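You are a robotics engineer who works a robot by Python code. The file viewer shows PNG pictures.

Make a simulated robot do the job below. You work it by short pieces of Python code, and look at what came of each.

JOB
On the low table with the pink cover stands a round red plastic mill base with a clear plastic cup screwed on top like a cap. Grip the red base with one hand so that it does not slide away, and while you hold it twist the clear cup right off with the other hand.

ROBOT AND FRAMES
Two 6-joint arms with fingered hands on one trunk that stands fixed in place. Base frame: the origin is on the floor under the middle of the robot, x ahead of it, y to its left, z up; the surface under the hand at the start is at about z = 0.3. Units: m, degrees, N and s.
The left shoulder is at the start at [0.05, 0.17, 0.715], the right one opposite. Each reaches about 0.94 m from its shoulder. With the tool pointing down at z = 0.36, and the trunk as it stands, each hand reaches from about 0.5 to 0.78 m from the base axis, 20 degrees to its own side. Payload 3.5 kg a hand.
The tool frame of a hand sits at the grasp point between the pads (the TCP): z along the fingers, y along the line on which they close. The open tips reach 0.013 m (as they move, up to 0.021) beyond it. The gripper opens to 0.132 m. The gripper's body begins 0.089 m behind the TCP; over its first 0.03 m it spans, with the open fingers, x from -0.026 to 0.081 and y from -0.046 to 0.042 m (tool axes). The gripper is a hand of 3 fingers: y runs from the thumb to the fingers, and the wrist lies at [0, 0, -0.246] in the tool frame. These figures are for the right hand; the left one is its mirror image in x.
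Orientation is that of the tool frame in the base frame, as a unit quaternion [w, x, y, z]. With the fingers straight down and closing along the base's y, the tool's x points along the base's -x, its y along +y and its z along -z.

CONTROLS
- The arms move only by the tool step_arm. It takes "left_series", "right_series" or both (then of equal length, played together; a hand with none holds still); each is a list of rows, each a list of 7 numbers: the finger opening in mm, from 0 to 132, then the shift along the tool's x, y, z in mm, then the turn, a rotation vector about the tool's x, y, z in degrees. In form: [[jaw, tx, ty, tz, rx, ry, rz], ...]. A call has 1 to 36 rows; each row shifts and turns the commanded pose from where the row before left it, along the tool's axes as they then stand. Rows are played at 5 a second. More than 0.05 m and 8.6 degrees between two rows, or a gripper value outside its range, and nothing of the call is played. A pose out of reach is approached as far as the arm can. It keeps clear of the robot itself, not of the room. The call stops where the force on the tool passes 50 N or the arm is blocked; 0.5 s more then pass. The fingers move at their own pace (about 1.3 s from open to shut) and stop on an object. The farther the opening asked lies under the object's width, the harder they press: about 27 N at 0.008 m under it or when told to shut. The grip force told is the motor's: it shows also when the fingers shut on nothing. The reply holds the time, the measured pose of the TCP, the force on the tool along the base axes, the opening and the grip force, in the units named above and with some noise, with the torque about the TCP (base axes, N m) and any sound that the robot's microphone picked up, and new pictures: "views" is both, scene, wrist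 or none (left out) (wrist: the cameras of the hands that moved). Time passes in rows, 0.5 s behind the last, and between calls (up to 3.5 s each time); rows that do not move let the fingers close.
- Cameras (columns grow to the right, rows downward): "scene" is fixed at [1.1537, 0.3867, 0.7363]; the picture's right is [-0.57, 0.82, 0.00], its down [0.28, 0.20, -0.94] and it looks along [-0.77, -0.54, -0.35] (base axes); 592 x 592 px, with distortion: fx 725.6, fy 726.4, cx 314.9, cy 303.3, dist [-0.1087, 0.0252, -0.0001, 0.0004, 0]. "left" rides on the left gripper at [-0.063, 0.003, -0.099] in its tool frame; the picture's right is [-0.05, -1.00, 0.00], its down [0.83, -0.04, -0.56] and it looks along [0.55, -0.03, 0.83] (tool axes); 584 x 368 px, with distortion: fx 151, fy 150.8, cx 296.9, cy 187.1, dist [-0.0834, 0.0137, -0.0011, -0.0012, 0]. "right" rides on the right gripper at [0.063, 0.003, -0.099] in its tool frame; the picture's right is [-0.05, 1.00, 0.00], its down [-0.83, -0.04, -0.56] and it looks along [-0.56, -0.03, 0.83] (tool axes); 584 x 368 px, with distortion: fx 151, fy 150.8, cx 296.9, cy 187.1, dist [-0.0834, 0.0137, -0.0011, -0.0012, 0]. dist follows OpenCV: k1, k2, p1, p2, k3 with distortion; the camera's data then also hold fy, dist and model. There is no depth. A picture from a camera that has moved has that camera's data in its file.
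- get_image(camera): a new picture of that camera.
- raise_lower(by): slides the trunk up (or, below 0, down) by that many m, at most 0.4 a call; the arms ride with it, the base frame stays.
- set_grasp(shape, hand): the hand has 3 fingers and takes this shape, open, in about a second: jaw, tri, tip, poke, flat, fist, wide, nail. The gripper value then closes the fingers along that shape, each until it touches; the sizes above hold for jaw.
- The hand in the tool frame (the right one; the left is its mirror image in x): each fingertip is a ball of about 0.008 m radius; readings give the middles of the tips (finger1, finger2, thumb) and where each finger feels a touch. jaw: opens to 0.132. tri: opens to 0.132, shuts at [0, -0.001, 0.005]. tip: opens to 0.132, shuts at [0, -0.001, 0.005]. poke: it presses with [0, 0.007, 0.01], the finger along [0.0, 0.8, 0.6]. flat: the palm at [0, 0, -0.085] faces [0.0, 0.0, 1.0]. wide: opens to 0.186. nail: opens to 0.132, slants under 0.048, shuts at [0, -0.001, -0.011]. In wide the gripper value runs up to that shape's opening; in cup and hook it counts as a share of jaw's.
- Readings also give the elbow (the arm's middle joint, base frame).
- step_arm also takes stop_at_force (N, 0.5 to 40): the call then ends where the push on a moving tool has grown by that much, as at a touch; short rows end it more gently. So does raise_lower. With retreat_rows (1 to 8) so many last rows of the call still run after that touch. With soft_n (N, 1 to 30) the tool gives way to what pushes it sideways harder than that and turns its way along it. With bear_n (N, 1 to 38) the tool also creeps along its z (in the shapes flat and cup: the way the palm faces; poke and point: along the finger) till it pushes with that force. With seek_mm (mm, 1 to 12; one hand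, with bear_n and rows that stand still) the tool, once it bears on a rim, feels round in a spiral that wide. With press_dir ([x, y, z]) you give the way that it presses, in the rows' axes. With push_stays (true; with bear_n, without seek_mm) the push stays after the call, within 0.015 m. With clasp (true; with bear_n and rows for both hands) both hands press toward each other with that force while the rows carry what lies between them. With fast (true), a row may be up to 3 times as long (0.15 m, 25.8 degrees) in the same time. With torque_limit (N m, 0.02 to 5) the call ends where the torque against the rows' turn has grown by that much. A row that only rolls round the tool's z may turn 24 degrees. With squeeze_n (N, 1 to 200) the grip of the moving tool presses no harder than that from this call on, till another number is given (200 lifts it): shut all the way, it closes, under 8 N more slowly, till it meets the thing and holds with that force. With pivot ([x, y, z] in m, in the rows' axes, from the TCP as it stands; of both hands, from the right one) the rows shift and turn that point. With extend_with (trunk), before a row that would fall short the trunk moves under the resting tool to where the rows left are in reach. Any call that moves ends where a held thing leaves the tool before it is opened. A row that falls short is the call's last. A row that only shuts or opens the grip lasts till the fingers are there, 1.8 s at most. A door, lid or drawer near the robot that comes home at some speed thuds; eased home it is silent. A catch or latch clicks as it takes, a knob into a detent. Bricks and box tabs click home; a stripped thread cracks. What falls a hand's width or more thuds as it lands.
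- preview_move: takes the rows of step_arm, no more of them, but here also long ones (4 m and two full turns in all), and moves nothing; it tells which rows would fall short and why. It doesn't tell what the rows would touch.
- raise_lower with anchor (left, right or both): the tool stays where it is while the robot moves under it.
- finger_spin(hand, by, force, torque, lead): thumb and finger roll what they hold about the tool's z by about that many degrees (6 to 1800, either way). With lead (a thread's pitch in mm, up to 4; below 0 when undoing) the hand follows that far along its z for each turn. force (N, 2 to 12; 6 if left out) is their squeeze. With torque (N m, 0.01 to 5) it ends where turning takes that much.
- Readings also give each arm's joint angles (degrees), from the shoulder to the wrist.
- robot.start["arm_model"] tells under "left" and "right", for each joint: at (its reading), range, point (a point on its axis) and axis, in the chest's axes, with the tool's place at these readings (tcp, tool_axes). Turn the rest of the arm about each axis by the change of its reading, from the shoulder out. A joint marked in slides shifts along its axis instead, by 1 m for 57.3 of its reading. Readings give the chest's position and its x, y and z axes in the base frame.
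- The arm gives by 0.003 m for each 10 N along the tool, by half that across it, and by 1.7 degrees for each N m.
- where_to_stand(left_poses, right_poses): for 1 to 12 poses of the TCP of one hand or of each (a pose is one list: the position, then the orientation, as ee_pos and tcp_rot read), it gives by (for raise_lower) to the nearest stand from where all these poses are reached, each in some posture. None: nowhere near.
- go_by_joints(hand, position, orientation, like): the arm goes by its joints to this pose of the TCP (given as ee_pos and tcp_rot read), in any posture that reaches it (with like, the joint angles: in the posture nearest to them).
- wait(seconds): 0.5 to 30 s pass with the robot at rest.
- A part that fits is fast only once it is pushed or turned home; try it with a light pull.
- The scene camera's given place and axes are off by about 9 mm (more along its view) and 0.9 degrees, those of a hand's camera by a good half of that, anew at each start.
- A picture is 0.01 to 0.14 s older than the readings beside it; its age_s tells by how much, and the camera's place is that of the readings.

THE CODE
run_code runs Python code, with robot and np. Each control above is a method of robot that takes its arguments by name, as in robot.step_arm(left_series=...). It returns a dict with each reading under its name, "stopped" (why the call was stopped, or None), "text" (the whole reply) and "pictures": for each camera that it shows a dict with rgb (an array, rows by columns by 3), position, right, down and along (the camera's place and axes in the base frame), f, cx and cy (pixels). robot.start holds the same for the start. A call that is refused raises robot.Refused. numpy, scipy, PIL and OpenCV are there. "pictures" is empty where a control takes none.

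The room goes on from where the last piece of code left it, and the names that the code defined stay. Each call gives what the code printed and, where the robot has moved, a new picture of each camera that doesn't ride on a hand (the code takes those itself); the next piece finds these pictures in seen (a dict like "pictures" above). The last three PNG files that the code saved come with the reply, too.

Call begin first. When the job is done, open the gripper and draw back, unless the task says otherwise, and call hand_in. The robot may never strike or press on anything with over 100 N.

Request:
begin()

```text
The code runs in /workdir/runs/start0.
time: 0.0
left_ee_pos: [0.6199, 0.2123, 0.6238]
left_tcp_rot: [-0.001, -0.001, 1.0, 0.0]
left_wrist_force: [-0.3, -0.4, -0.1]
left_wrist_torque: [-0.02, -0.01, -0.01]
left_width: 0.1322
left_grasp_force: 0.0
left_shape: jaw
left_fingertips: [[-0.012, 0.0743, 0.0049], [0.0125, 0.0741, 0.0049], [0.0004, -0.0748, 0.0042]]
left_joint angles: [4.3, 105.4, 0.0, 9.9, 0.0, -105.3, 85.7]
left_elbow: [0.5232, 0.2053, 0.8448]
right_ee_pos: [0.6102, -0.3065, 0.5769]
right_tcp_rot: [0.0, 0.0, 1.0, -0.001]
right_wrist_force: [-0.2, 0.6, -0.1]
right_wrist_torque: [0.0, 0.0, 0.0]
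right_width: 0.1321
right_grasp_force: 0.0
right_shape: jaw
right_fingertips: [[0.0121, 0.0745, 0.0051], [-0.0118, 0.0745, 0.0049], [0.0, -0.0746, 0.0036]]
right_joint angles: [13.7, 100.9, 0.0, 9.5, 0.0, -100.9, -103.7]
right_elbow: [0.5103, -0.2833, 0.8074]
trunk travel left (down, up): [-0.2, 0.51]
chest position: [0.0001, 0.0003, 0.7139]
chest axes: [[1.0, 0.0004, -0.0011], [-0.0004, 1.0, 0.0001], [0.0011, -0.0001, 1.0]]
at 0 s; pictures: scene
```

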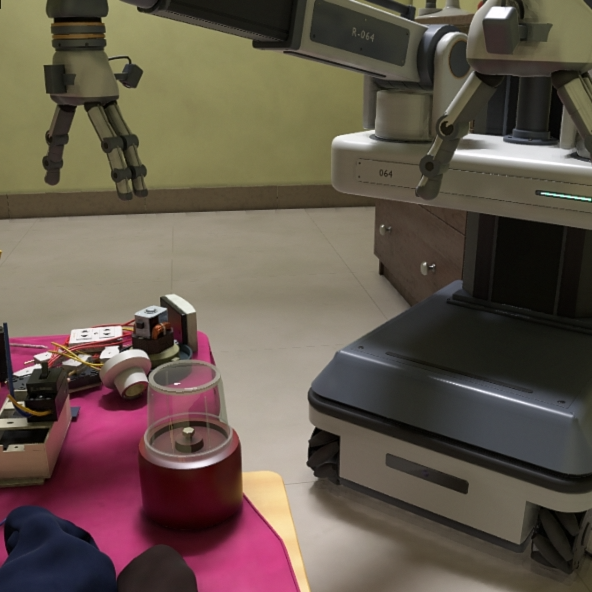

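```python
from PIL import Image
print(robot.start.keys())
print(robot.start['arm_model'])
for c in ['left','right','scene']:
    r=robot.get_image(camera=c)
    p=r['pictures'][c]
    print(c,{k:v for k,v in p.items() if k!='rgb'})
    im=Image.fromarray(p['rgb']); im=im.resize((im.width*2,im.height*2),Image.LANCZOS); im.save(c+'.png')
```

```text
dict_keys(['stopped', 'text', 'time', 'left_ee_pos', 'left_tcp_rot', 'left_wrist_force', 'left_wrist_torque', 'left_width', 'left_grasp_force', 'left_shape', 'left_fingertips', 'left_joint angles', 'left_elbow', 'right_ee_pos', 'right_tcp_rot', 'right_wrist_force', 'right_wrist_torque', 'right_width', 'right_grasp_force', 'right_shape', 'right_fingertips', 'right_joint angles', 'right_elbow', 'trunk travel left (down, up)', 'chest position', 'chest axes', 'pictures', 'arm_model'])
{'left': {'at': [4.3, 105.36, 0.0, 9.89, 0.0, -105.33, 85.74], 'range': [[-107.0, 107.0], [38.0, 138.0], [0.0, 0.0], [0.0, 16.0], [-164.0, 164.0], [-115.0, 115.0], [-172.0, 172.0]], 'point': [[0.0494, 0.1701, -0.1292], [0.0492, 0.1701, 0.0008], [0.3376, 0.1918, 0.0806], [0.5228, 0.2057, 0.1318], [0.5228, 0.2057, 0.1318], [0.6189, 0.2129, 0.1584], [0.619, 0.2129, 0.0934]], 'axis': [[-0.0011, 0.0001, 1.0], [0.0749, -0.9972, 0.0002], [0.0, 0.0, 0.0], [0.9613, 0.0723, 0.266], [-0.9613, -0.0723, -0.266], [0.0749, -0.9972, 0.0002], [-0.0016, 0.0001, 1.0]], 'slides': [False, False, False, True, False, False, False], 'tcp': [0.6193, 0.2129, -0.088], 'tool_axes': [[-1.0, -0.0006, -0.0016], [-0.0006, 1.0, -0.0001], [0.0016, -0.0001, -1.0]]}, 'right': {'at': [13.7, 100.87, 0.0, 9.49, 0.0, -100.87, -103.72], 'range': [[-107.0, 107.0], [38.0, 138.0], [0.0, 0.0], [0.0, 16.0], [-164.0, 164.0], [-115.0, 115.0], [-172.0, 172.0]], 'point': [[0.0494, -0.1699, -0.1292],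 [0.0492, -0.1699, 0.0008], [0.3354, -0.2397, 0.0577], [0.5125, -0.2829, 0.0929], [0.5125, -0.2829, 0.0929], [0.6079, -0.3061, 0.1119], [0.608, -0.3062, 0.0469]], 'axis': [[0.0011, -0.0001, -1.0], [-0.2369, -0.9715, -0.0001], [0.0, 0.0, 0.0], [0.9539, -0.2326, 0.1896], [0.9539, -0.2326, 0.1896], [-0.2369, -0.9715, -0.0001], [0.0011, -0.0002, -1.0]], 'slides': [False, False, False, True, False, False, False], 'tcp': [0.6082, -0.3062, -0.1345], 'tool_axes': [[-1.0, -0.0004, -0.0011], [-0.0004, 1.0, -0.0002], [0.0011, -0.0002, -1.0]]}}
left {'position': array([0.6829, 0.217 , 0.7241]), 'right': array([ 5.310e-02, -9.986e-01,  2.000e-04]), 'down': array([-0.83  , -0.0439,  0.556 ]), 'along': array([-0.5552, -0.0297, -0.8312]), 'f': 151.0, 'cx': 296.9, 'cy': 187.1, 'fy': 150.8, 'dist': array([-0.0834,  0.0137, -0.0011, -0.0012,  0.    ]), 'model': 'radial', 'age_s': 0.014}
right {'position': array([ 0.5471, -0.3032,  0.6763]), 'right': array([ 5.150e-02,  9.987e-01, -3.000e-04]), 'down': array([ 0.8315, -0.0427,  0.5539]), 'along': array([ 0.5531, -0.0288, -0.8326]), 'f': 151.0, 'cx': 296.9, 'cy': 187.1, 'fy': 150.8, 'dist': array([-0.0834,  0.0137, -0.0011, -0.0012,  0.    ]), 'model': 'radial', 'age_s': 0.019}
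scene {'position': array([1.1537, 0.3867, 0.7363]), 'right': array([-0.5741,  0.8188,  0.    ]), 'down': array([ 0.2849,  0.1997, -0.9375]), 'along': array([-0.7677, -0.5382, -0.3479]), 'f': 725.6, 'cx': 314.9, 'cy': 303.3, 'fy': 726.4, 'dist': array([-1.087e-01,  2.520e-02, -1.000e-04,  4.000e-04,  0.000e+00]), 'model': 'radial', 'age_s': 0.079}
at 0 s; pictures: left.png, right.png, scene.png
```

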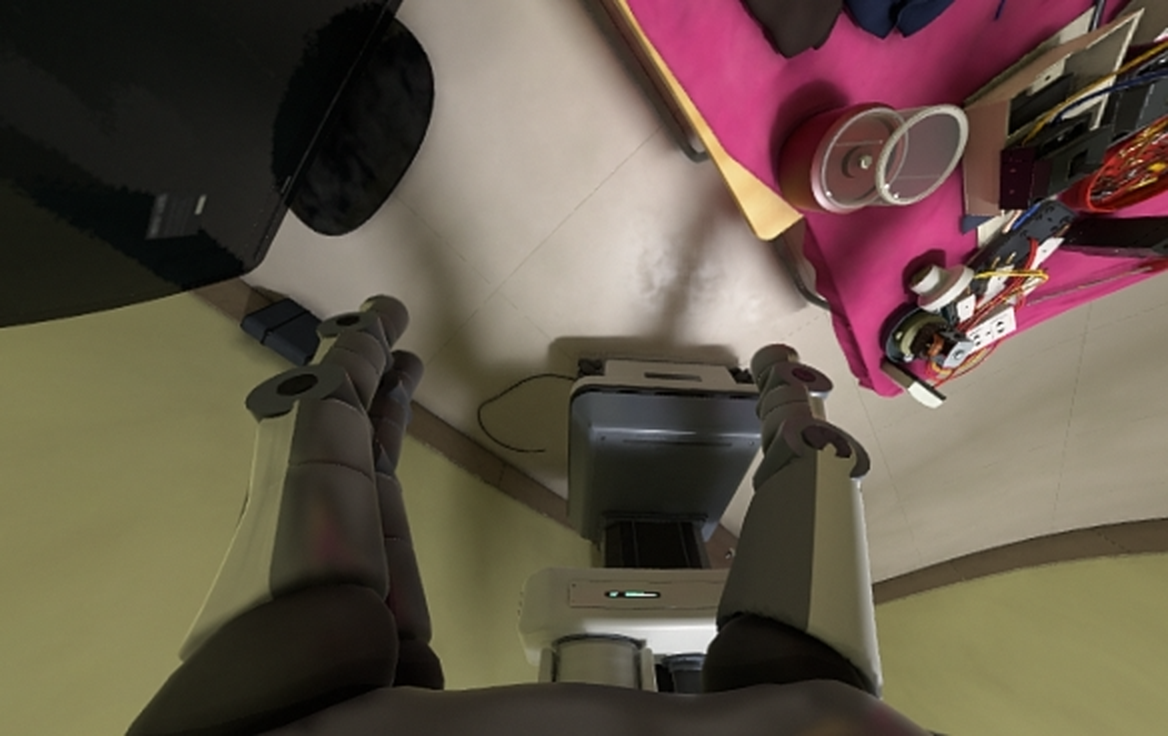

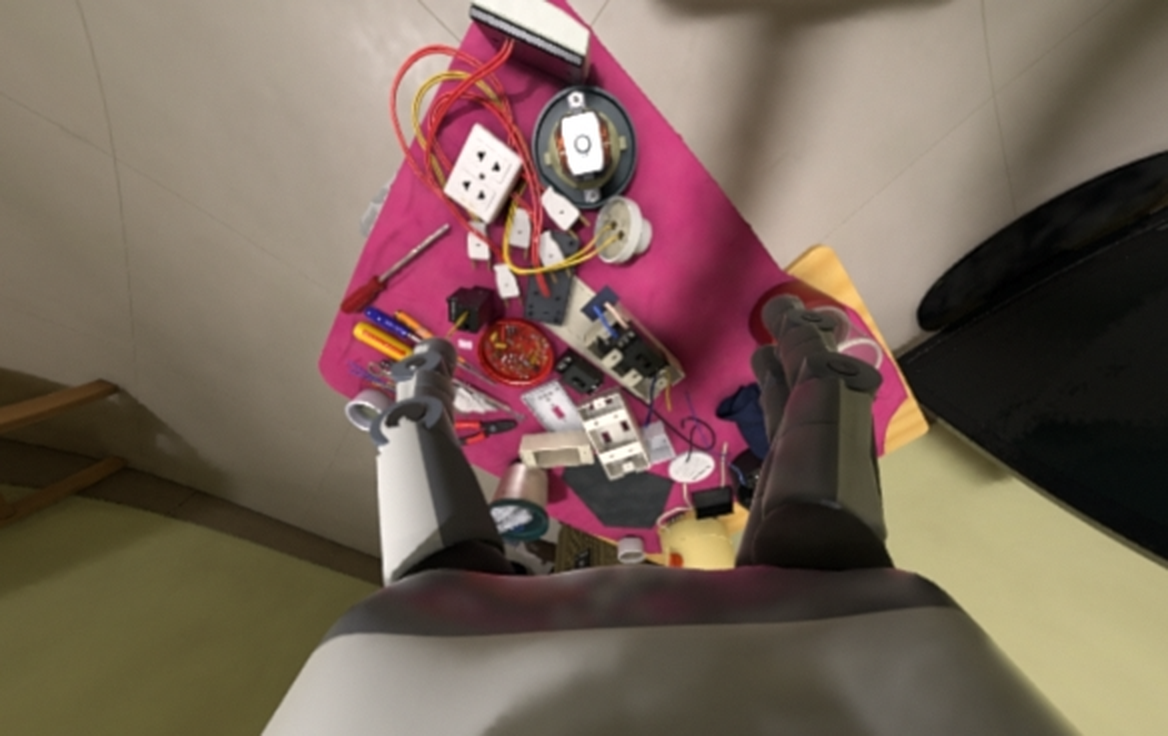

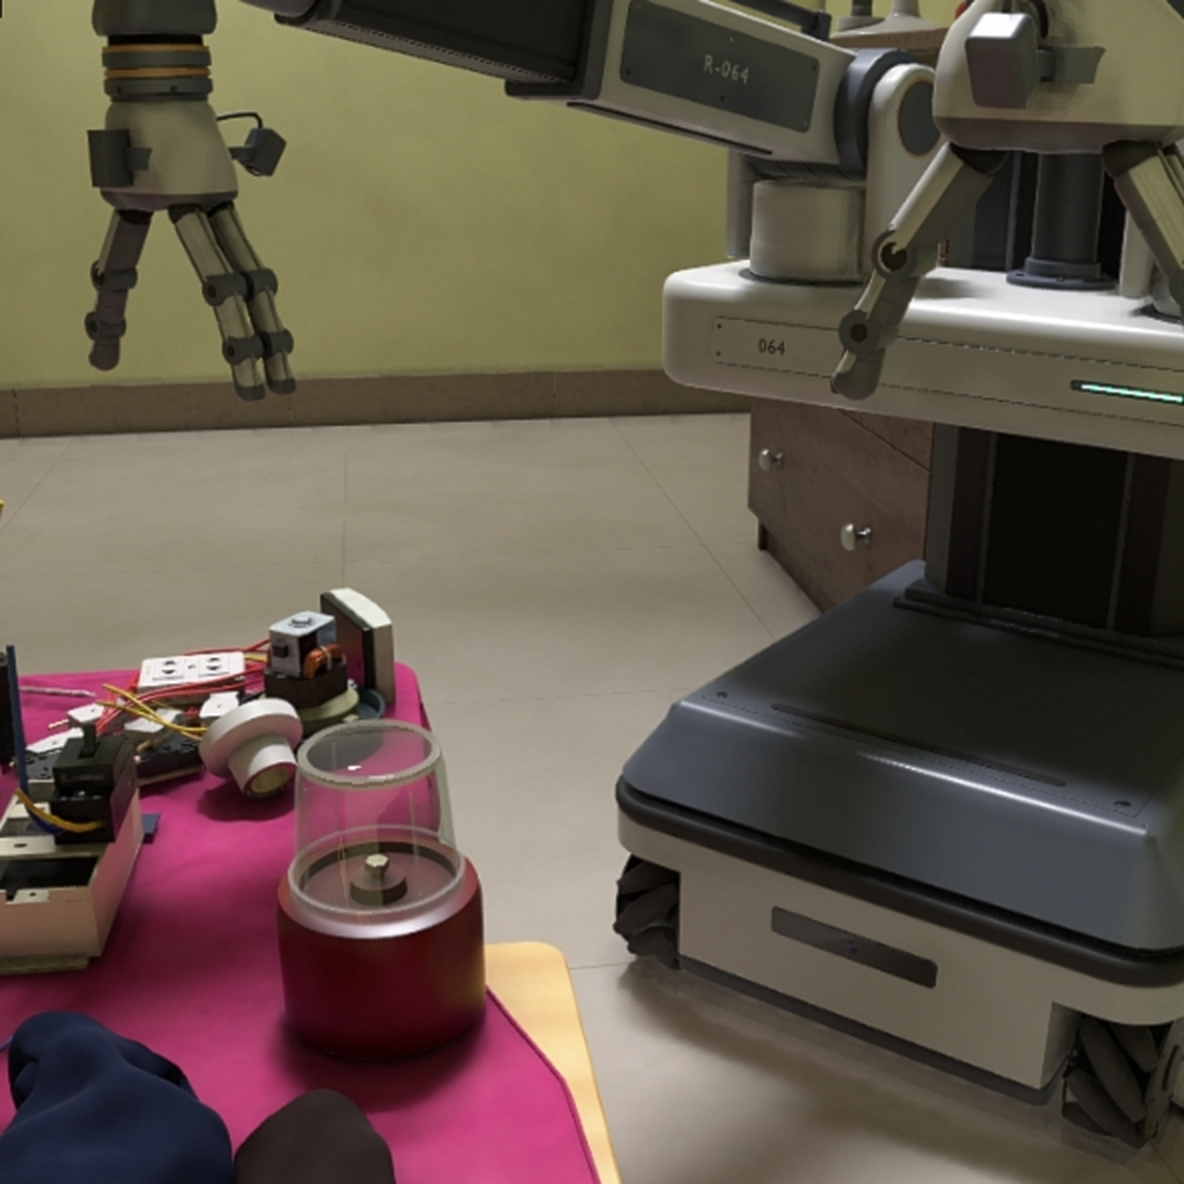

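```python
import cv2
from scipy.spatial.transform import Rotation as Rot
from scipy.optimize import least_squares
np.set_printoptions(precision=4,suppress=True)
def KD(p):
    return np.array([[p['f'],0,p['cx']],[0,p.get('fy',p['f']),p['cy']],[0,0,1.]]),np.array(p['dist'],float)
def Rc(p): return np.array([p['right'],p['down'],p['along']]).T
def ray(p,u,v):
    K,D=KD(p)
    x=cv2.undistortPointsIter(np.array([[[u,v]]],float),K,D,None,None,(cv2.TERM_CRITERIA_COUNT|cv2.TERM_CRITERIA_EPS,100,1e-9))[0,0]
    d=Rc(p)@np.array([x[0],x[1],1]); return np.array(p['position']),d/np.linalg.norm(d)
def proj(p,X):
    K,D=KD(p); X=np.atleast_2d(X)
    Y=(X-p['position'])@Rc(p)
    return cv2.projectPoints(Y.astype(float),np.zeros(3),np.zeros(3),K,D)[0][:,0]
def onz(p,u,v,z):
    o,d=ray(p,u,v); return o+d*(z-o[2])/d[2]
def tri(obs):
    A=np.zeros((3,3));b=np.zeros(3)
    for p,u,v in obs:
        o,d=ray(p,u,v);M=np.eye(3)-np.outer(d,d);A+=M;b+=M@o
    X=np.linalg.solve(A,b)
    return X,[np.linalg.norm(np.cross(X-ray(p,u,v)[0],ray(p,u,v)[1])) for p,u,v in obs]
def pic(c): return robot.get_image(camera=c)['pictures'][c]
def crop(p,box,s,name):
    im=Image.fromarray(p['rgb']).crop(box); im=im.resize((im.width*s,im.height*s),Image.BICUBIC); im.save(name)
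L0=pic('left');R0=pic('right');S0=pic('scene')
print(tri([(L0,432,81),(S0,188,430.5)]))
print(tri([(L0,461,77.5),(S0,184.5,376.5)]))
crop(L0,(370,30,510,130),7,'a.png'); crop(S0,(120,340,270,550),5,'b.png')
```

```text
(array([ 0.724 , -0.0601,  0.3768]), [np.float64(0.004342735120503174), np.float64(0.0043427351205031035)])
(array([ 0.7265, -0.0592,  0.4373]), [np.float64(0.0021147493424239112), np.float64(0.0021147493424238284)])
at 0 s; pictures: a.png, b.png
```

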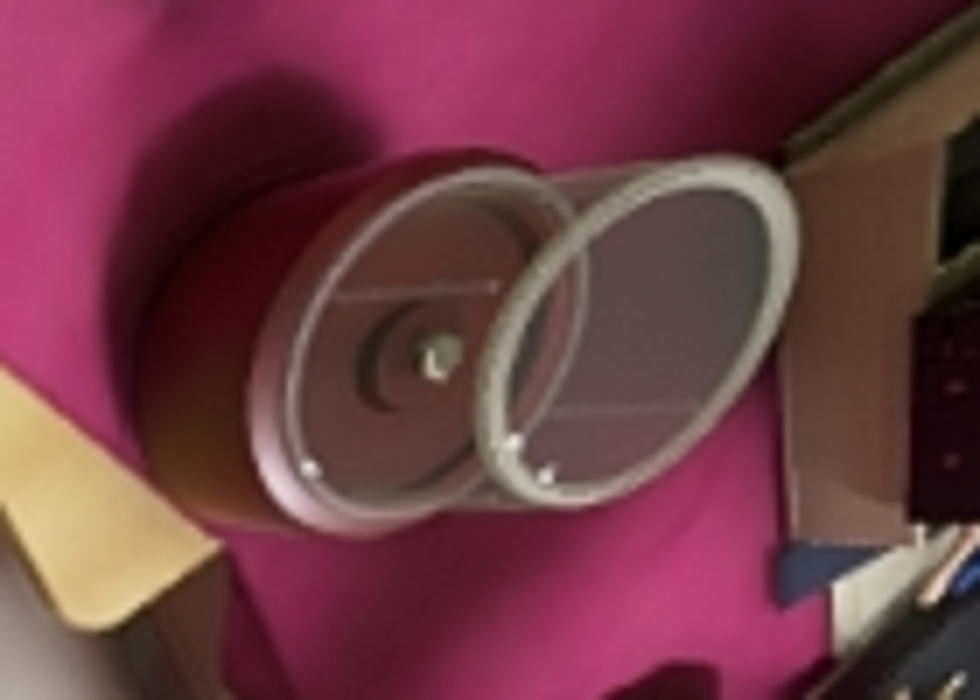

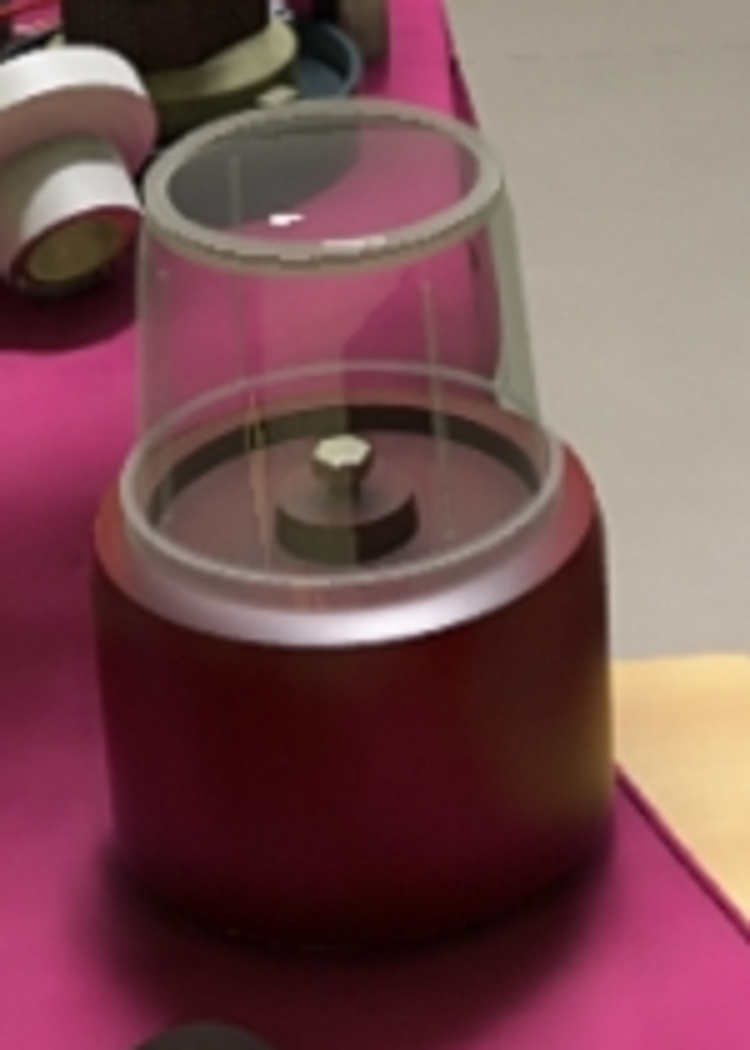

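```python
def q2R(q): return Rot.from_quat([q[1],q[2],q[3],q[0]]).as_matrix()
def R2q(R):
    q=Rot.from_matrix(R).as_quat(); return [float(q[3]),float(q[0]),float(q[1]),float(q[2])]
ST=dict(robot.start)
CMD={h:[np.array(ST[h+'_ee_pos']),q2R(ST[h+'_tcp_rot'])] for h in ['left','right']}
def upd(r):
    for k,v in r.items(): ST[k]=v
    return r
def pose(h): return np.array(ST[h+'_ee_pos']),q2R(ST[h+'_tcp_rot'])
def mkrows(p0,R0_,p1,R1,jaw,step=0.02,ang=6,n=None):
    rv=Rot.from_matrix(R0_.T@R1).as_rotvec()
    if n is None: n=max(1,int(np.ceil(np.linalg.norm(p1-p0)/step)),int(np.ceil(np.degrees(np.linalg.norm(rv))/ang)))
    rows=[];R=R0_.copy()
    for i in range(n):
        t=R.T@((p1-p0)/n)*1000
        rows.append([float(jaw)]+t.tolist()+np.degrees(rv/n).tolist())
        R=R@Rot.from_rotvec(rv/n).as_matrix()
    return rows
def show(r,hs=('left','right')):
    print('t',r.get('time'),'stopped',r['stopped'])
    for h in hs:
        print(' ',h,'pos',r[h+'_ee_pos'],'q',r[h+'_tcp_rot'],'F',r[h+'_wrist_force'],'T',r[h+'_wrist_torque'],'w',r[h+'_width'],'g',r[h+'_grasp_force'],'j',r[h+'_joint angles'])
def move(h,p1,R1=None,jaw=132,step=0.02,ang=6,**kw):
    p0,R0_=pose(h)
    if R1 is None: R1=R0_
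    rows=mkrows(p0,R0_,np.array(p1,float),R1,jaw,step,ang)
    for i in range(0,len(rows),36):
        r=upd(robot.step_arm(**{h+'_series':rows[i:i+36]},**kw))
        if r['stopped']: break
    show(r,[h]); return r
def prev(h,p1,R1,jaw=132):
    p0,R0_=pose(h)
    rows=mkrows(p0,R0_,np.array(p1,float),R1,jaw,n=12)
    print(robot.preview_move(**{h+'_series':rows})['text'])
def Rz(a): return Rot.from_euler('z',a,degrees=True).as_matrix()
RD=np.array([[-1,0,0],[0,1,0],[0,0,-1.]])
def save(p,name,s=2):
    im=Image.fromarray(p['rgb']); im.resize((im.width*s,im.height*s),Image.BICUBIC).save(name)
for nm,(u,v) in dict(corner=(385,119),edge=(308,0),pinkcorner=(401,107),cloth1=(392,28),cloth2=(440,18),box1=(482,52),box2=(484,108),holder=(462,140),pinkedge=(415,155)).items():
    print(nm,onz(L0,u,v,0.3))
prev('right',[0.70,-0.10,0.56],RD)
r=move('right',[0.70,-0.10,0.56],RD)
R1=pic('right'); save(R1,'right.png')
```

```text
corner [ 0.6322 -0.0234  0.3   ]
edge [0.8419 0.2028 0.3   ]
pinkcorner [ 0.6656 -0.057   0.3   ]
cloth1 [0.8147 0.0215 0.3   ]
cloth2 [ 0.8381 -0.0745  0.3   ]
box1 [ 0.7948 -0.2049  0.3   ]
box2 [ 0.6879 -0.3003  0.3   ]
holder [ 0.5984 -0.2932  0.3   ]
pinkedge [ 0.5388 -0.1591  0.3   ]
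every row is in reach
right fingertips at the last pose, as now bent (base frame): [[0.687, -0.026, 0.558], [0.711, -0.026, 0.558], [0.699, -0.175, 0.558]]
t 3.5 stopped None
  right pos [0.6995, -0.1006, 0.5624] q [0.0, 0.0, 1.0, -0.001] F [0.0, 0.1, 0.8] T [0.03, 0.02, 0.0] w 0.1321 g 0.1 j [-6.1, 98.3, 0.0, 13.7, 0.0, -98.4, -83.9]
at 4 s; pictures: scene, right.png
```

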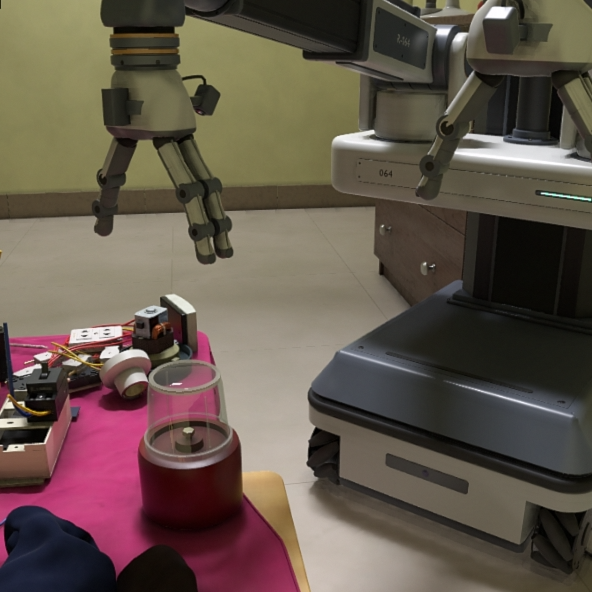

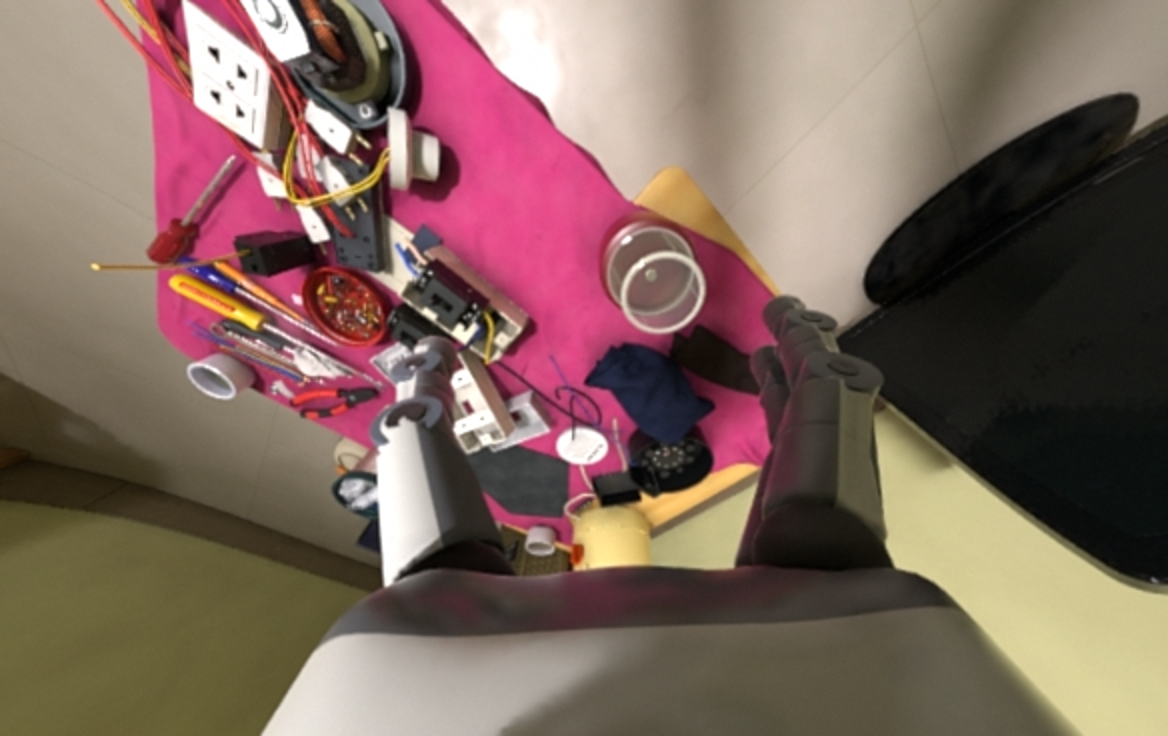

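```python
print(tri([(L0,432,81),(S0,188,430.5),(R1,325.5,137)]))
r=move('right',[0.725,-0.06,0.51],RD)
R2=pic('right'); crop(R2,(220,90,380,250),6,'a.png')
r=move('right',[0.725,-0.06,0.51],Rz(90)@RD,ang=8)
R3=pic('right'); crop(R3,(220,90,380,250),6,'b.png'); save(R3,'right.png')
```

```text
(array([ 0.7216, -0.0544,  0.3796]), [np.float64(0.0015756771860146541), np.float64(0.00894107592609777), np.float64(0.008496256587806993)])
t 4.8 stopped None
  right pos [0.7221, -0.0594, 0.5119] q [-0.001, 0.0, 1.0, -0.002] F [0.0, 1.1, -0.7] T [0.05, -0.02, 0.03] w 0.1321 g 0.0 j [-9.4, 93.7, 0.0, 15.1, 0.0, -93.8, -80.6]
t 7.5 stopped None
  right pos [0.7271, -0.0602, 0.5083] q [-0.001, 0.709, -0.705, -0.004] F [0.0, 0.2, 0.6] T [-0.02, 0.02, -0.01] w 0.1321 g 0.0 j [-9.1, 93.4, 0.0, 15.3, 0.4, -93.5, -171.2]
at 8 s; pictures: scene, a.png, b.png, right.png
```

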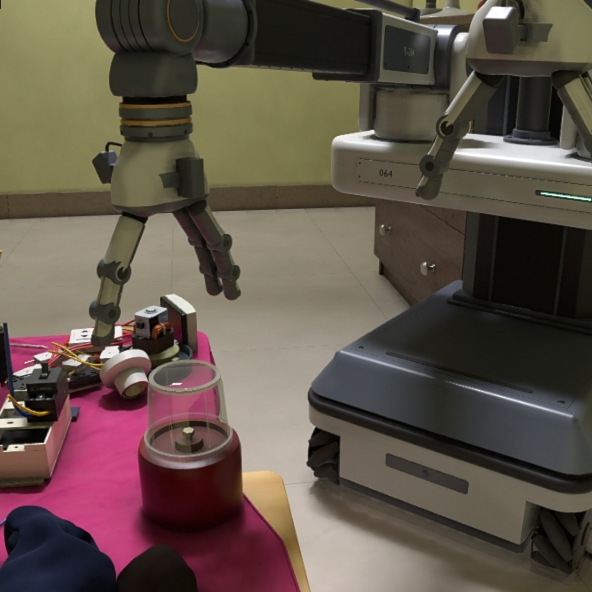

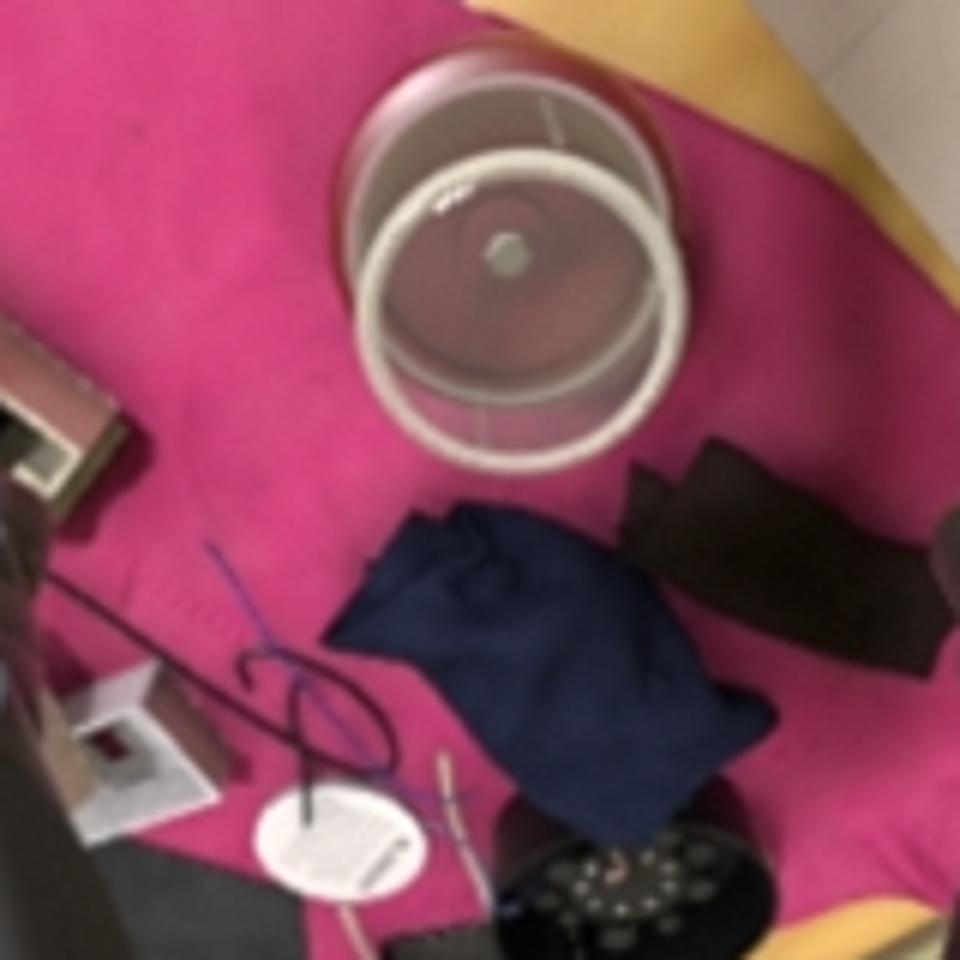

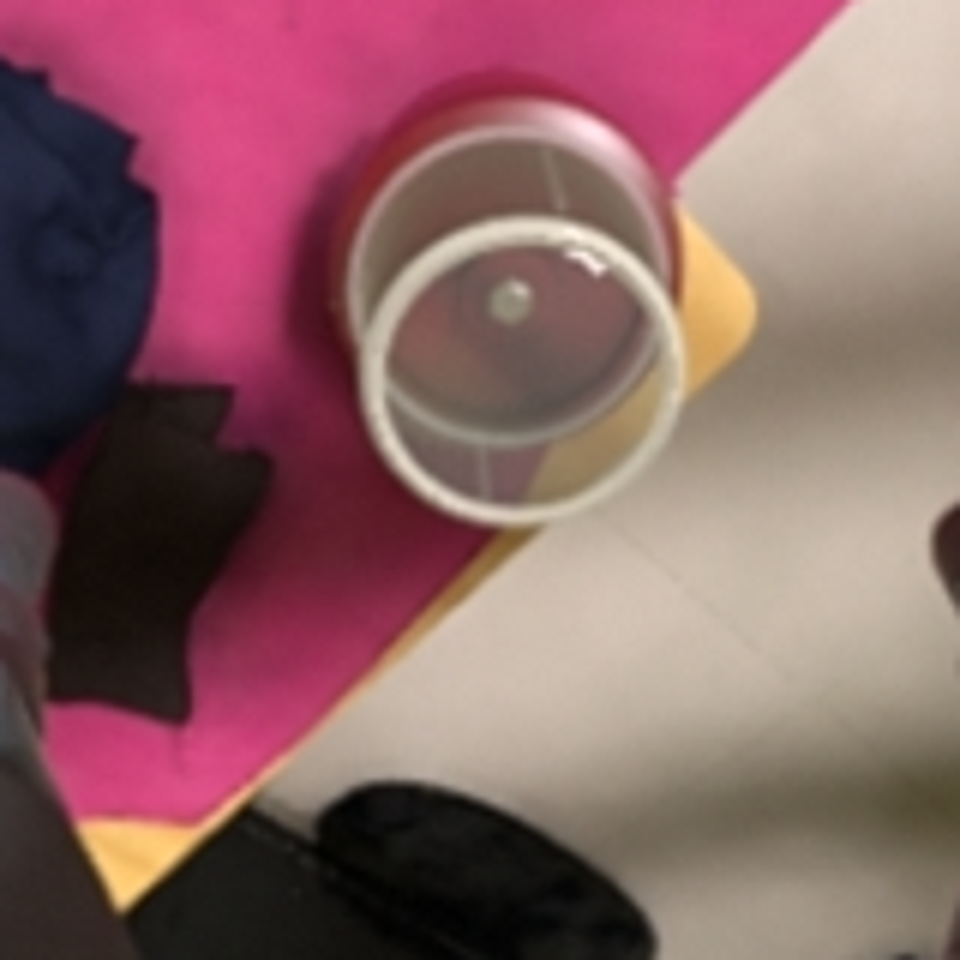

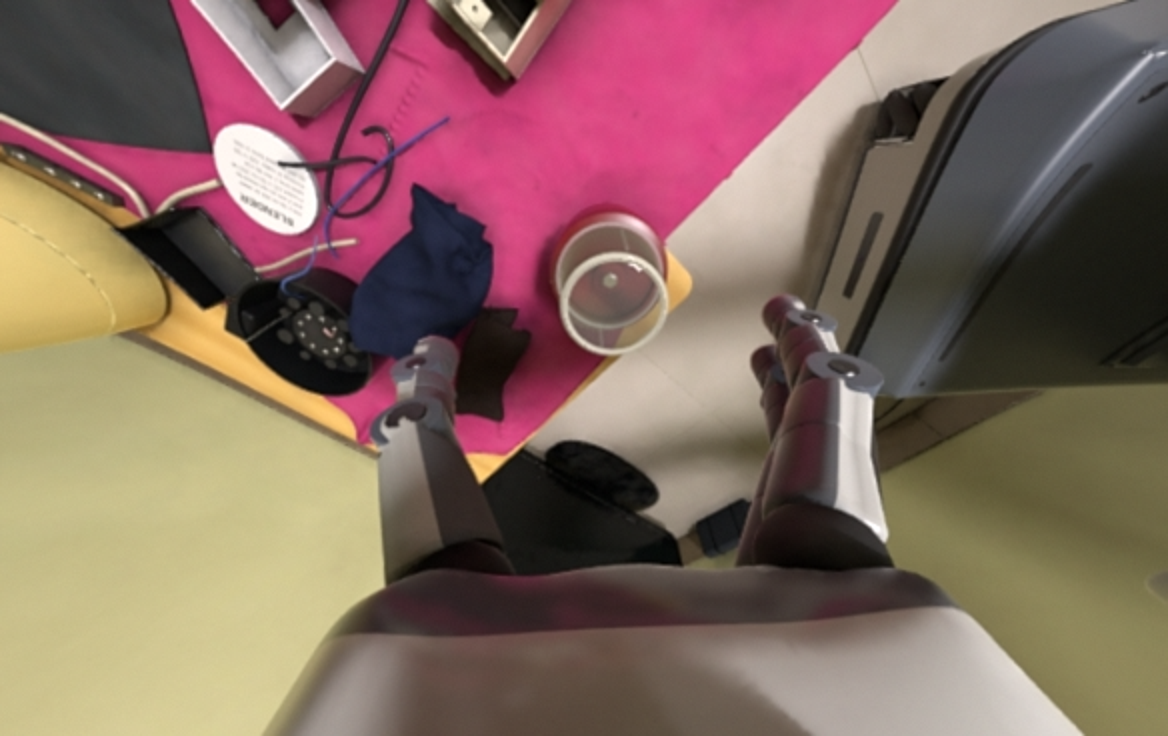

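```python
S3=seen['scene']
r=move('right',[0.725,-0.06,0.51],Rz(-90)@RD,ang=8)
R4=pic('right'); crop(R4,(220,90,380,250),6,'b.png'); S4=pic('scene'); crop(S4,(40,40,300,330),4,'a.png')
```

```text
t 8.0 stopped None
  right pos [0.7272, -0.059, 0.5081] q [0.0, 0.718, -0.696, -0.004] F [-0.1, 0.7, 0.2] T [-0.01, 0.02, 0.02] w 0.1321 g 0.1 j [-9.2, 93.4, 0.0, 15.3, 0.4, -93.6, -172.5]
at 8 s; pictures: scene, b.png, a.png
```

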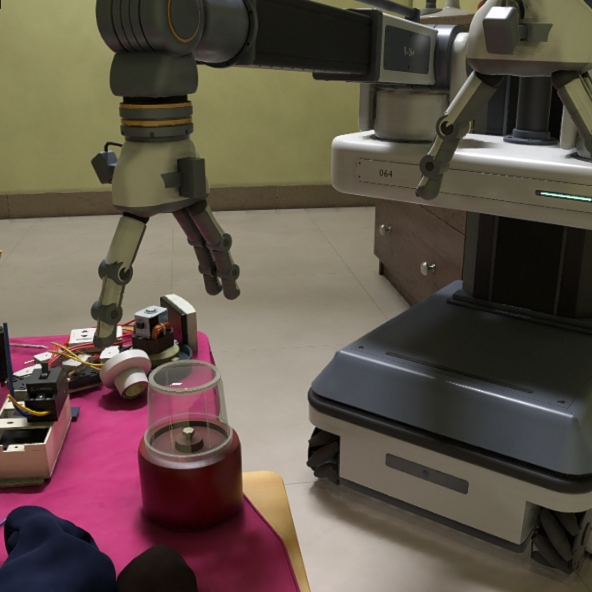

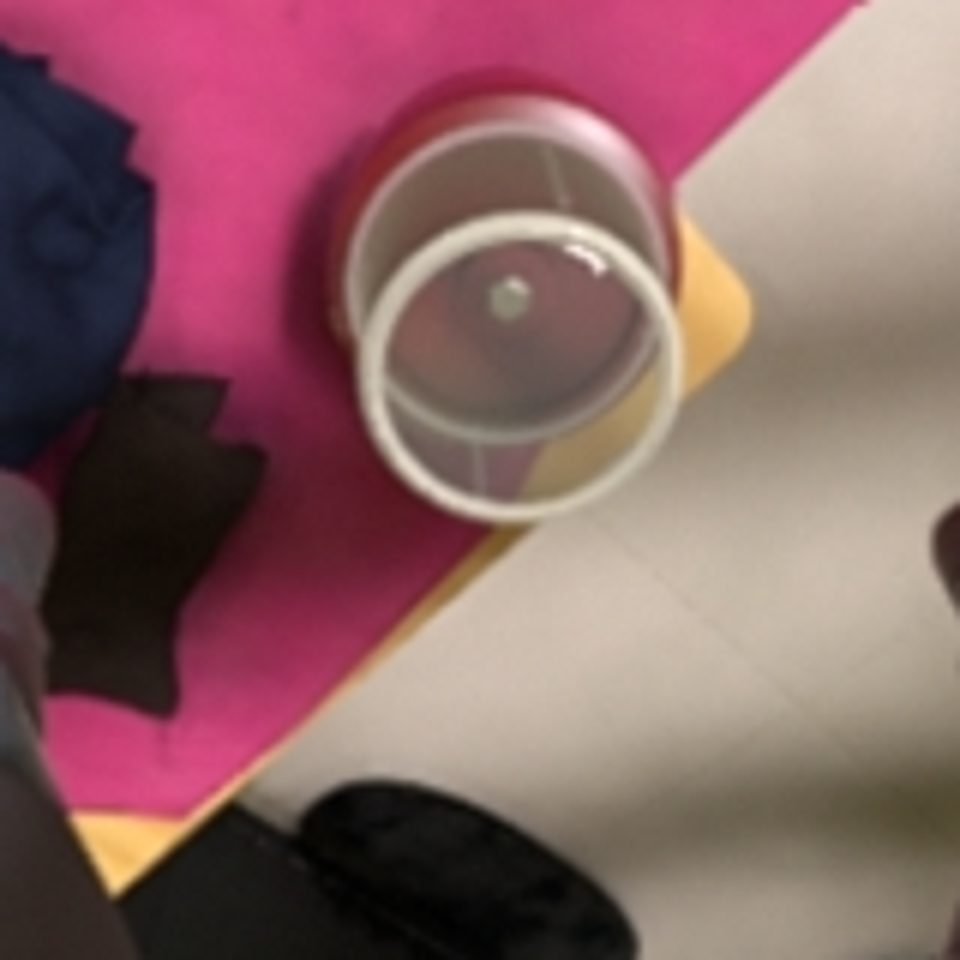

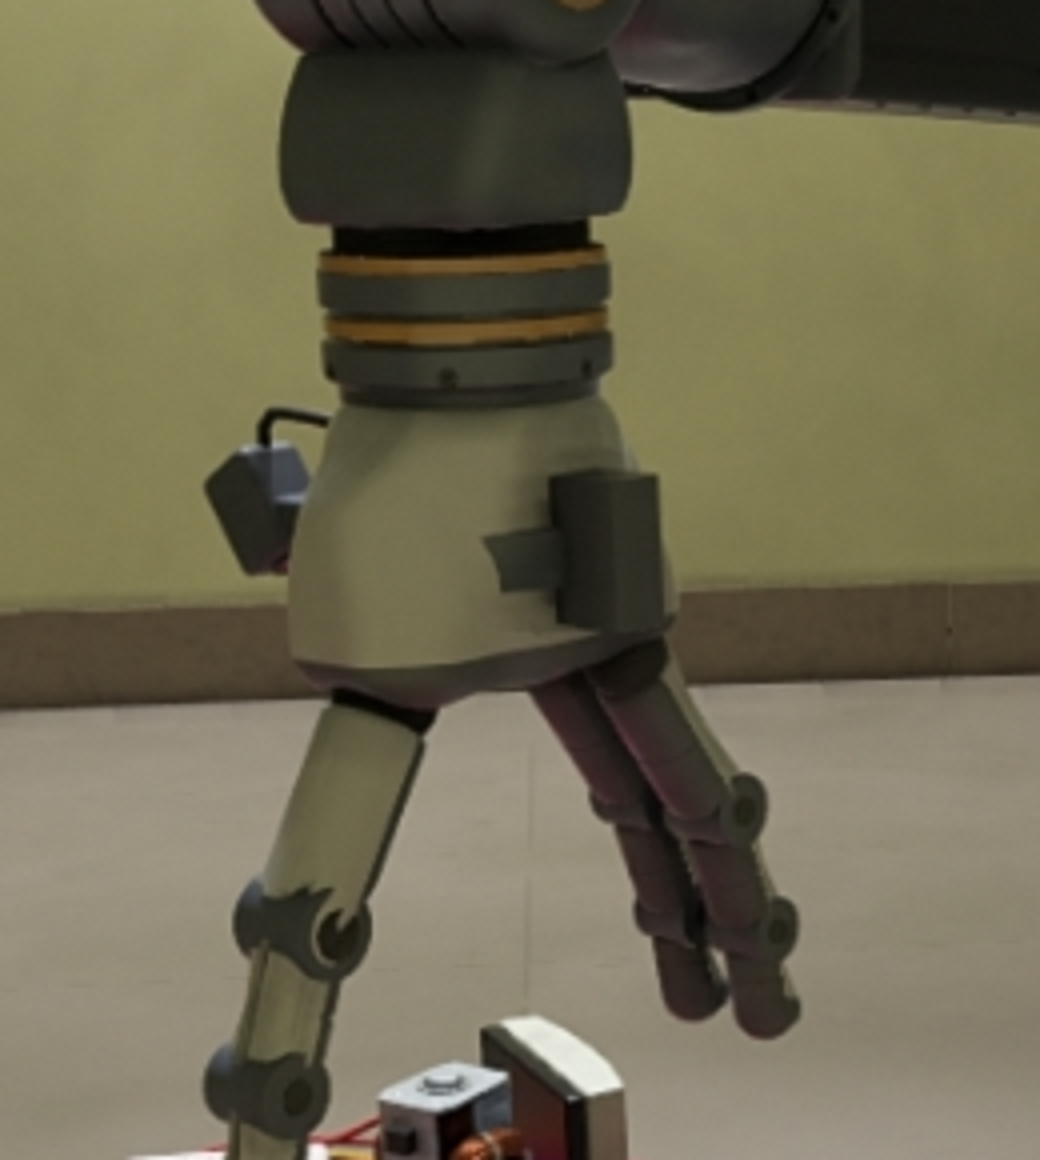

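```python
print(r['text'])
r=move('right',[0.725,-0.06,0.51],RD,ang=8)
r=move('right',[0.725,-0.06,0.51],Rz(-90)@RD,ang=8)
R4=pic('right'); crop(R4,(220,90,380,250),6,'b.png')
```

```text
time: 8.0
left_ee_pos: [0.6201, 0.2125, 0.6238]
left_tcp_rot: [-0.002, -0.001, 1.0, 0.0]
left_wrist_force: [-0.5, -0.3, 0.3]
left_wrist_torque: [0.0, 0.02, 0.0]
left_width: 0.1322
left_grasp_force: 0.0
left_shape: jaw
left_fingertips: [[-0.012, 0.0743, 0.0049], [0.0125, 0.0741, 0.0049], [0.0004, -0.0748, 0.0042]]
left_joint angles: [4.3, 105.4, 0.0, 9.9, 0.0, -105.4, 85.7]
left_elbow: [0.5232, 0.2053, 0.8448]
right_ee_pos: [0.7272, -0.059, 0.5081]
right_tcp_rot: [0.0, 0.718, -0.696, -0.004]
right_wrist_force: [-0.1, 0.7, 0.2]
right_wrist_torque: [-0.01, 0.02, 0.02]
right_width: 0.1321
right_grasp_force: 0.1
right_shape: jaw
right_fingertips: [[0.0121, 0.0745, 0.0051], [-0.0118, 0.0745, 0.0049], [0.0, -0.0746, 0.0036]]
right_joint angles: [-9.2, 93.4, 0.0, 15.3, 0.4, -93.6, -172.5]
right_elbow: [0.6318, -0.0778, 0.7523]
right hand out of reach, approached as far as the arm can: row 1 (row 1: joint 6 at its end (1 is at the shoulder); short by 0.001 m and 6.0 degrees)
right joints allow a turn about the tool's z of: [340.0, 0.0]
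trunk travel left (down, up): [-0.2, 0.51]
chest position: [0.0002, 0.0005, 0.7138]
chest axes: [[1.0, 0.0, -0.0012], [0.0, 1.0, -0.0002], [0.0012, 0.0002, 1.0]]
t 10.7 stopped None
  right pos [0.7239, -0.0587, 0.5119] q [0.001, 0.002, 1.0, 0.0] F [0.0, 0.6, -1.0] T [0.0, 0.0, 0.05] w 0.1321 g 0.0 j [-9.3, 93.7, 0.0, 15.1, 0.0, -93.5, -80.5]
t 13.6 stopped None
  right pos [0.7252, -0.0606, 0.5079] q [0.001, 0.706, 0.708, 0.002] F [-1.0, -0.1, 1.0] T [0.01, -0.03, 0.02] w 0.1321 g 0.1 j [-9.2, 93.4, 0.0, 15.1, 0.1, -93.0, 9.1]
at 14 s; pictures: scene, b.png
```

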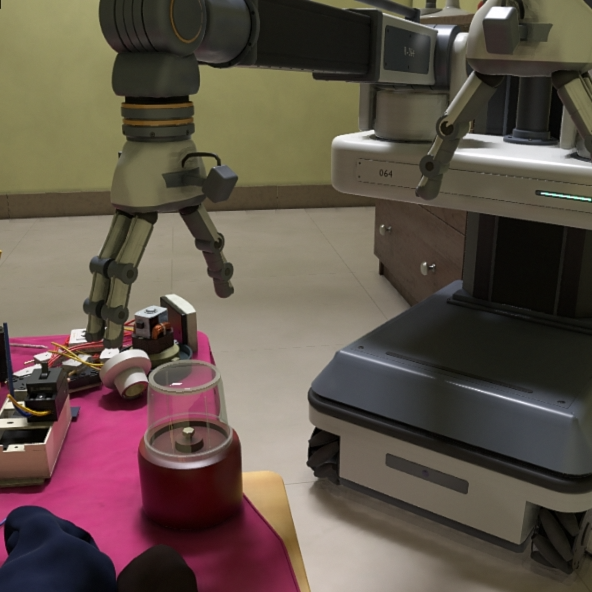

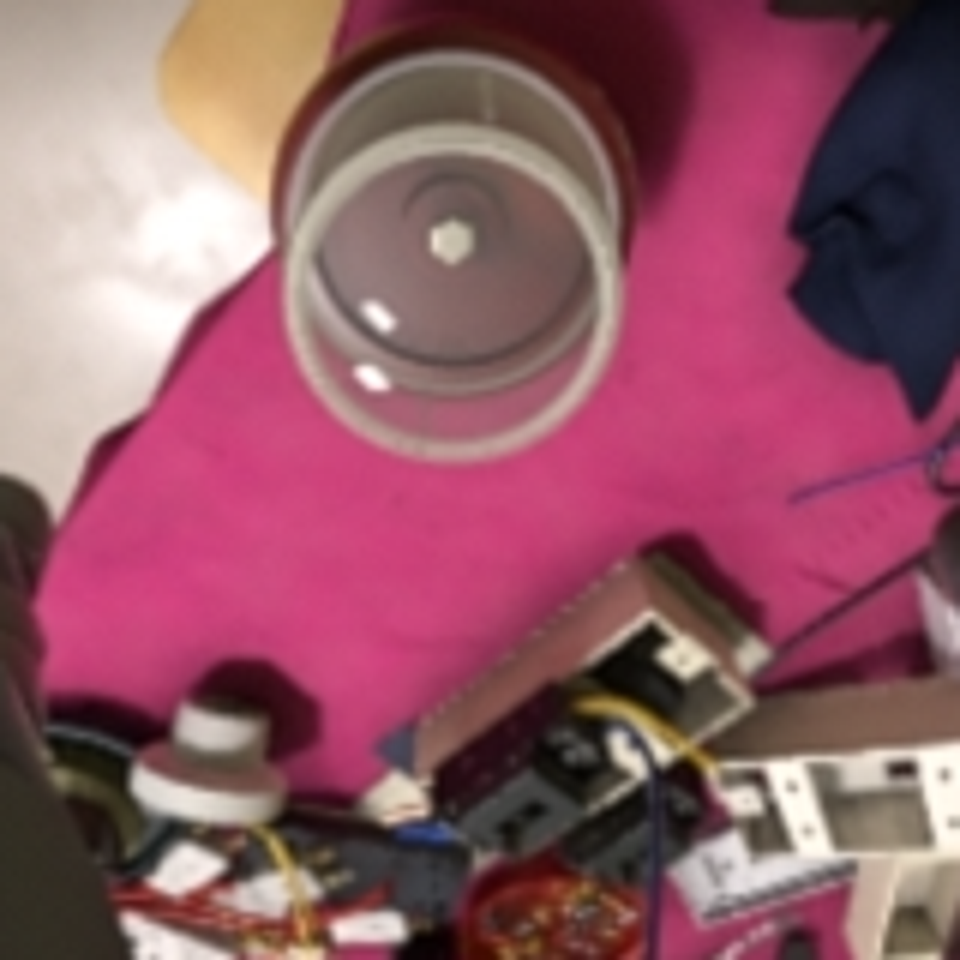

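```python
def cp(o,s,pts): return np.array([[o[0]+(x+.5)/s-.5,o[1]+(y+.5)/s-.5] for x,y in pts])
o=(220,90)
OB=[('R',R2,dict(top=cp(o,6,[(356,312),(688,308),(520,147),(522,473)]),nut=cp(o,6,[(507,255)]),low=cp(o,6,[(505,72),(510,405),(346,240),(670,235)]))),
('R',R3,dict(top=cp(o,6,[(360,375),(686,370),(525,215),(520,527)]),nut=cp(o,6,[(511,302)]),low=cp(o,6,[(510,124),(505,447),(347,290),(670,285)]))),
('R',R4,dict(top=cp(o,6,[(283,292),(623,292),(452,122),(455,463)]),nut=cp(o,6,[(452,241)]),low=cp(o,6,[(450,48),(455,397),(283,222),(618,222)]))),
('R',R1,dict(nut=np.array([[325,136.5]]))),
('S',S0,dict(top=cp((120,340),5,[(143,195),(503,175),(330,99),(310,268)]),nut=cp((120,340),5,[(342,450)]),low=cp((120,340),5,[(120,485),(564,465),(350,362),(330,588)]),sh=cp((120,340),5,[(330,646),(94,535),(606,510)]),bot=cp((120,340),5,[(350,950),(115,830),(615,800)]))),
('L',L0,dict(top=cp((370,30),7,[(735,155),(800,225),(560,508),(476,400),(600,215),(720,400)]),nut=cp((370,30),7,[(440,356)]),low=cp((370,30),7,[(490,167),(590,270),(380,510),(286,400)])))]
def corr(p,e):
    q=dict(p);R=Rc(p);q['position']=p['position']+R@e[:3];R=R@Rot.from_rotvec(e[3:]).as_matrix()
    q['right'],q['down'],q['along']=R.T;return q
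th=np.linspace(0,2*np.pi,1440)
def circ(c,z,r): return np.c_[c[0]+r*np.cos(th),c[1]+r*np.sin(th),z+0*th]
def res(x):
    c=x[:2];E={'R':x[11:17],'S':x[17:23],'L':x[23:29]};out=[]
    C=dict(top=(x[2],x[3]),low=(x[4],x[5]),sh=(x[6],x[7]),bot=(x[8],x[9]))
    for cam,p,d in OB:
        q=corr(p,E[cam]);w=1/0.5 if cam!='S' else 1/0.8
        for k,pts in d.items():
            if k=='nut': out+=list((proj(q,[c[0],c[1],x[10]])[0]-pts[0])*w)
            else:
                z,r=C[k];P=proj(q,circ(c,z,r));cen=P.mean(0)
                for pt in pts:
                    i=np.argmin(np.linalg.norm(P-pt,axis=1));t=P[(i+1)%1439]-P[i-1];n=np.array([t[1],-t[0]]);n/=np.linalg.norm(n)
                    if n@(P[i]-cen)<0:n=-n
                    out.append(n@(pt-P[i])*w)
    for cam,s in (('R',.55),('S',1),('L',.55)):
        out+=list(E[cam][:3]/(0.006*s))+list(E[cam][3:]/(np.radians(.6)*s))
    out.append((x[8]-0.3)/0.005)
    return np.array(out)
x0=np.r_[.725,-.055,.437,.036,.375,.044,.365,.05,.3,.05,.38,np.zeros(18)]
f=least_squares(res,x0,x_scale=0.01,diff_step=None)
print(f.x[:11],f.x[11:].reshape(3,6),f.cost,np.abs(f.fun).max())
print(np.sqrt(np.diag(np.linalg.inv(f.jac.T@f.jac)))[:11])
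EC={'right':f.x[11:17],'scene':f.x[17:23],'left':f.x[23:29]};C0=f.x[:2].copy()
def ortho(p,z,name,x0=0.45,x1=0.95,y0=-0.4,y1=0.2,s=1600):
    xs=np.arange(x1,x0,-1/s);ys=np.arange(y1,y0,-1/s);Y,X=np.meshgrid(ys,xs)
    P=proj(p,np.c_[X.ravel(),Y.ravel(),np.full(X.size,z)]).reshape(*X.shape,2).astype('f4')
    im=cv2.remap(p['rgb'],P[...,0],P[...,1],cv2.INTER_CUBIC)
    for x in np.arange(np.ceil(x0*20)/20,x1,.05):
        v=int((x1-x)*s);cv2.line(im,(0,v),(im.shape[1],v),(0,255,255),1);cv2.putText(im,'%.2f'%x,(0,v-2),0,.45,(0,0,255),1)
    for y in np.arange(np.ceil(y0*20)/20,y1,.05):
        u=int((y1-y)*s);cv2.line(im,(u,0),(u,im.shape[0]),(0,255,255),1);cv2.putText(im,'%.2f'%y,(u+2,12),0,.45,(0,0,255),1)
    Image.fromarray(im).save(name)
ortho(corr(R1,EC['right']),0.3,'a.png');ortho(corr(L0,EC['left']),0.3,'b.png')
```

```text
[ 0.719  -0.0508  0.4334  0.034   0.371   0.0429  0.3627  0.0495  0.2957
  0.0506  0.3742] [[-0.0051  0.0031 -0.0035 -0.0012  0.0015  0.0044]
 [ 0.0057  0.0006 -0.0027 -0.0067  0.0111 -0.0023]
 [-0.001  -0.0011  0.0045 -0.0078 -0.0046 -0.0016]] 42.74996404149811 2.5927021871882063
[0.0002 0.0002 0.0025 0.0003 0.0029 0.0004 0.003  0.0007 0.0032 0.0008
 0.0029]
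at 14 s; pictures: a.png, b.png
```

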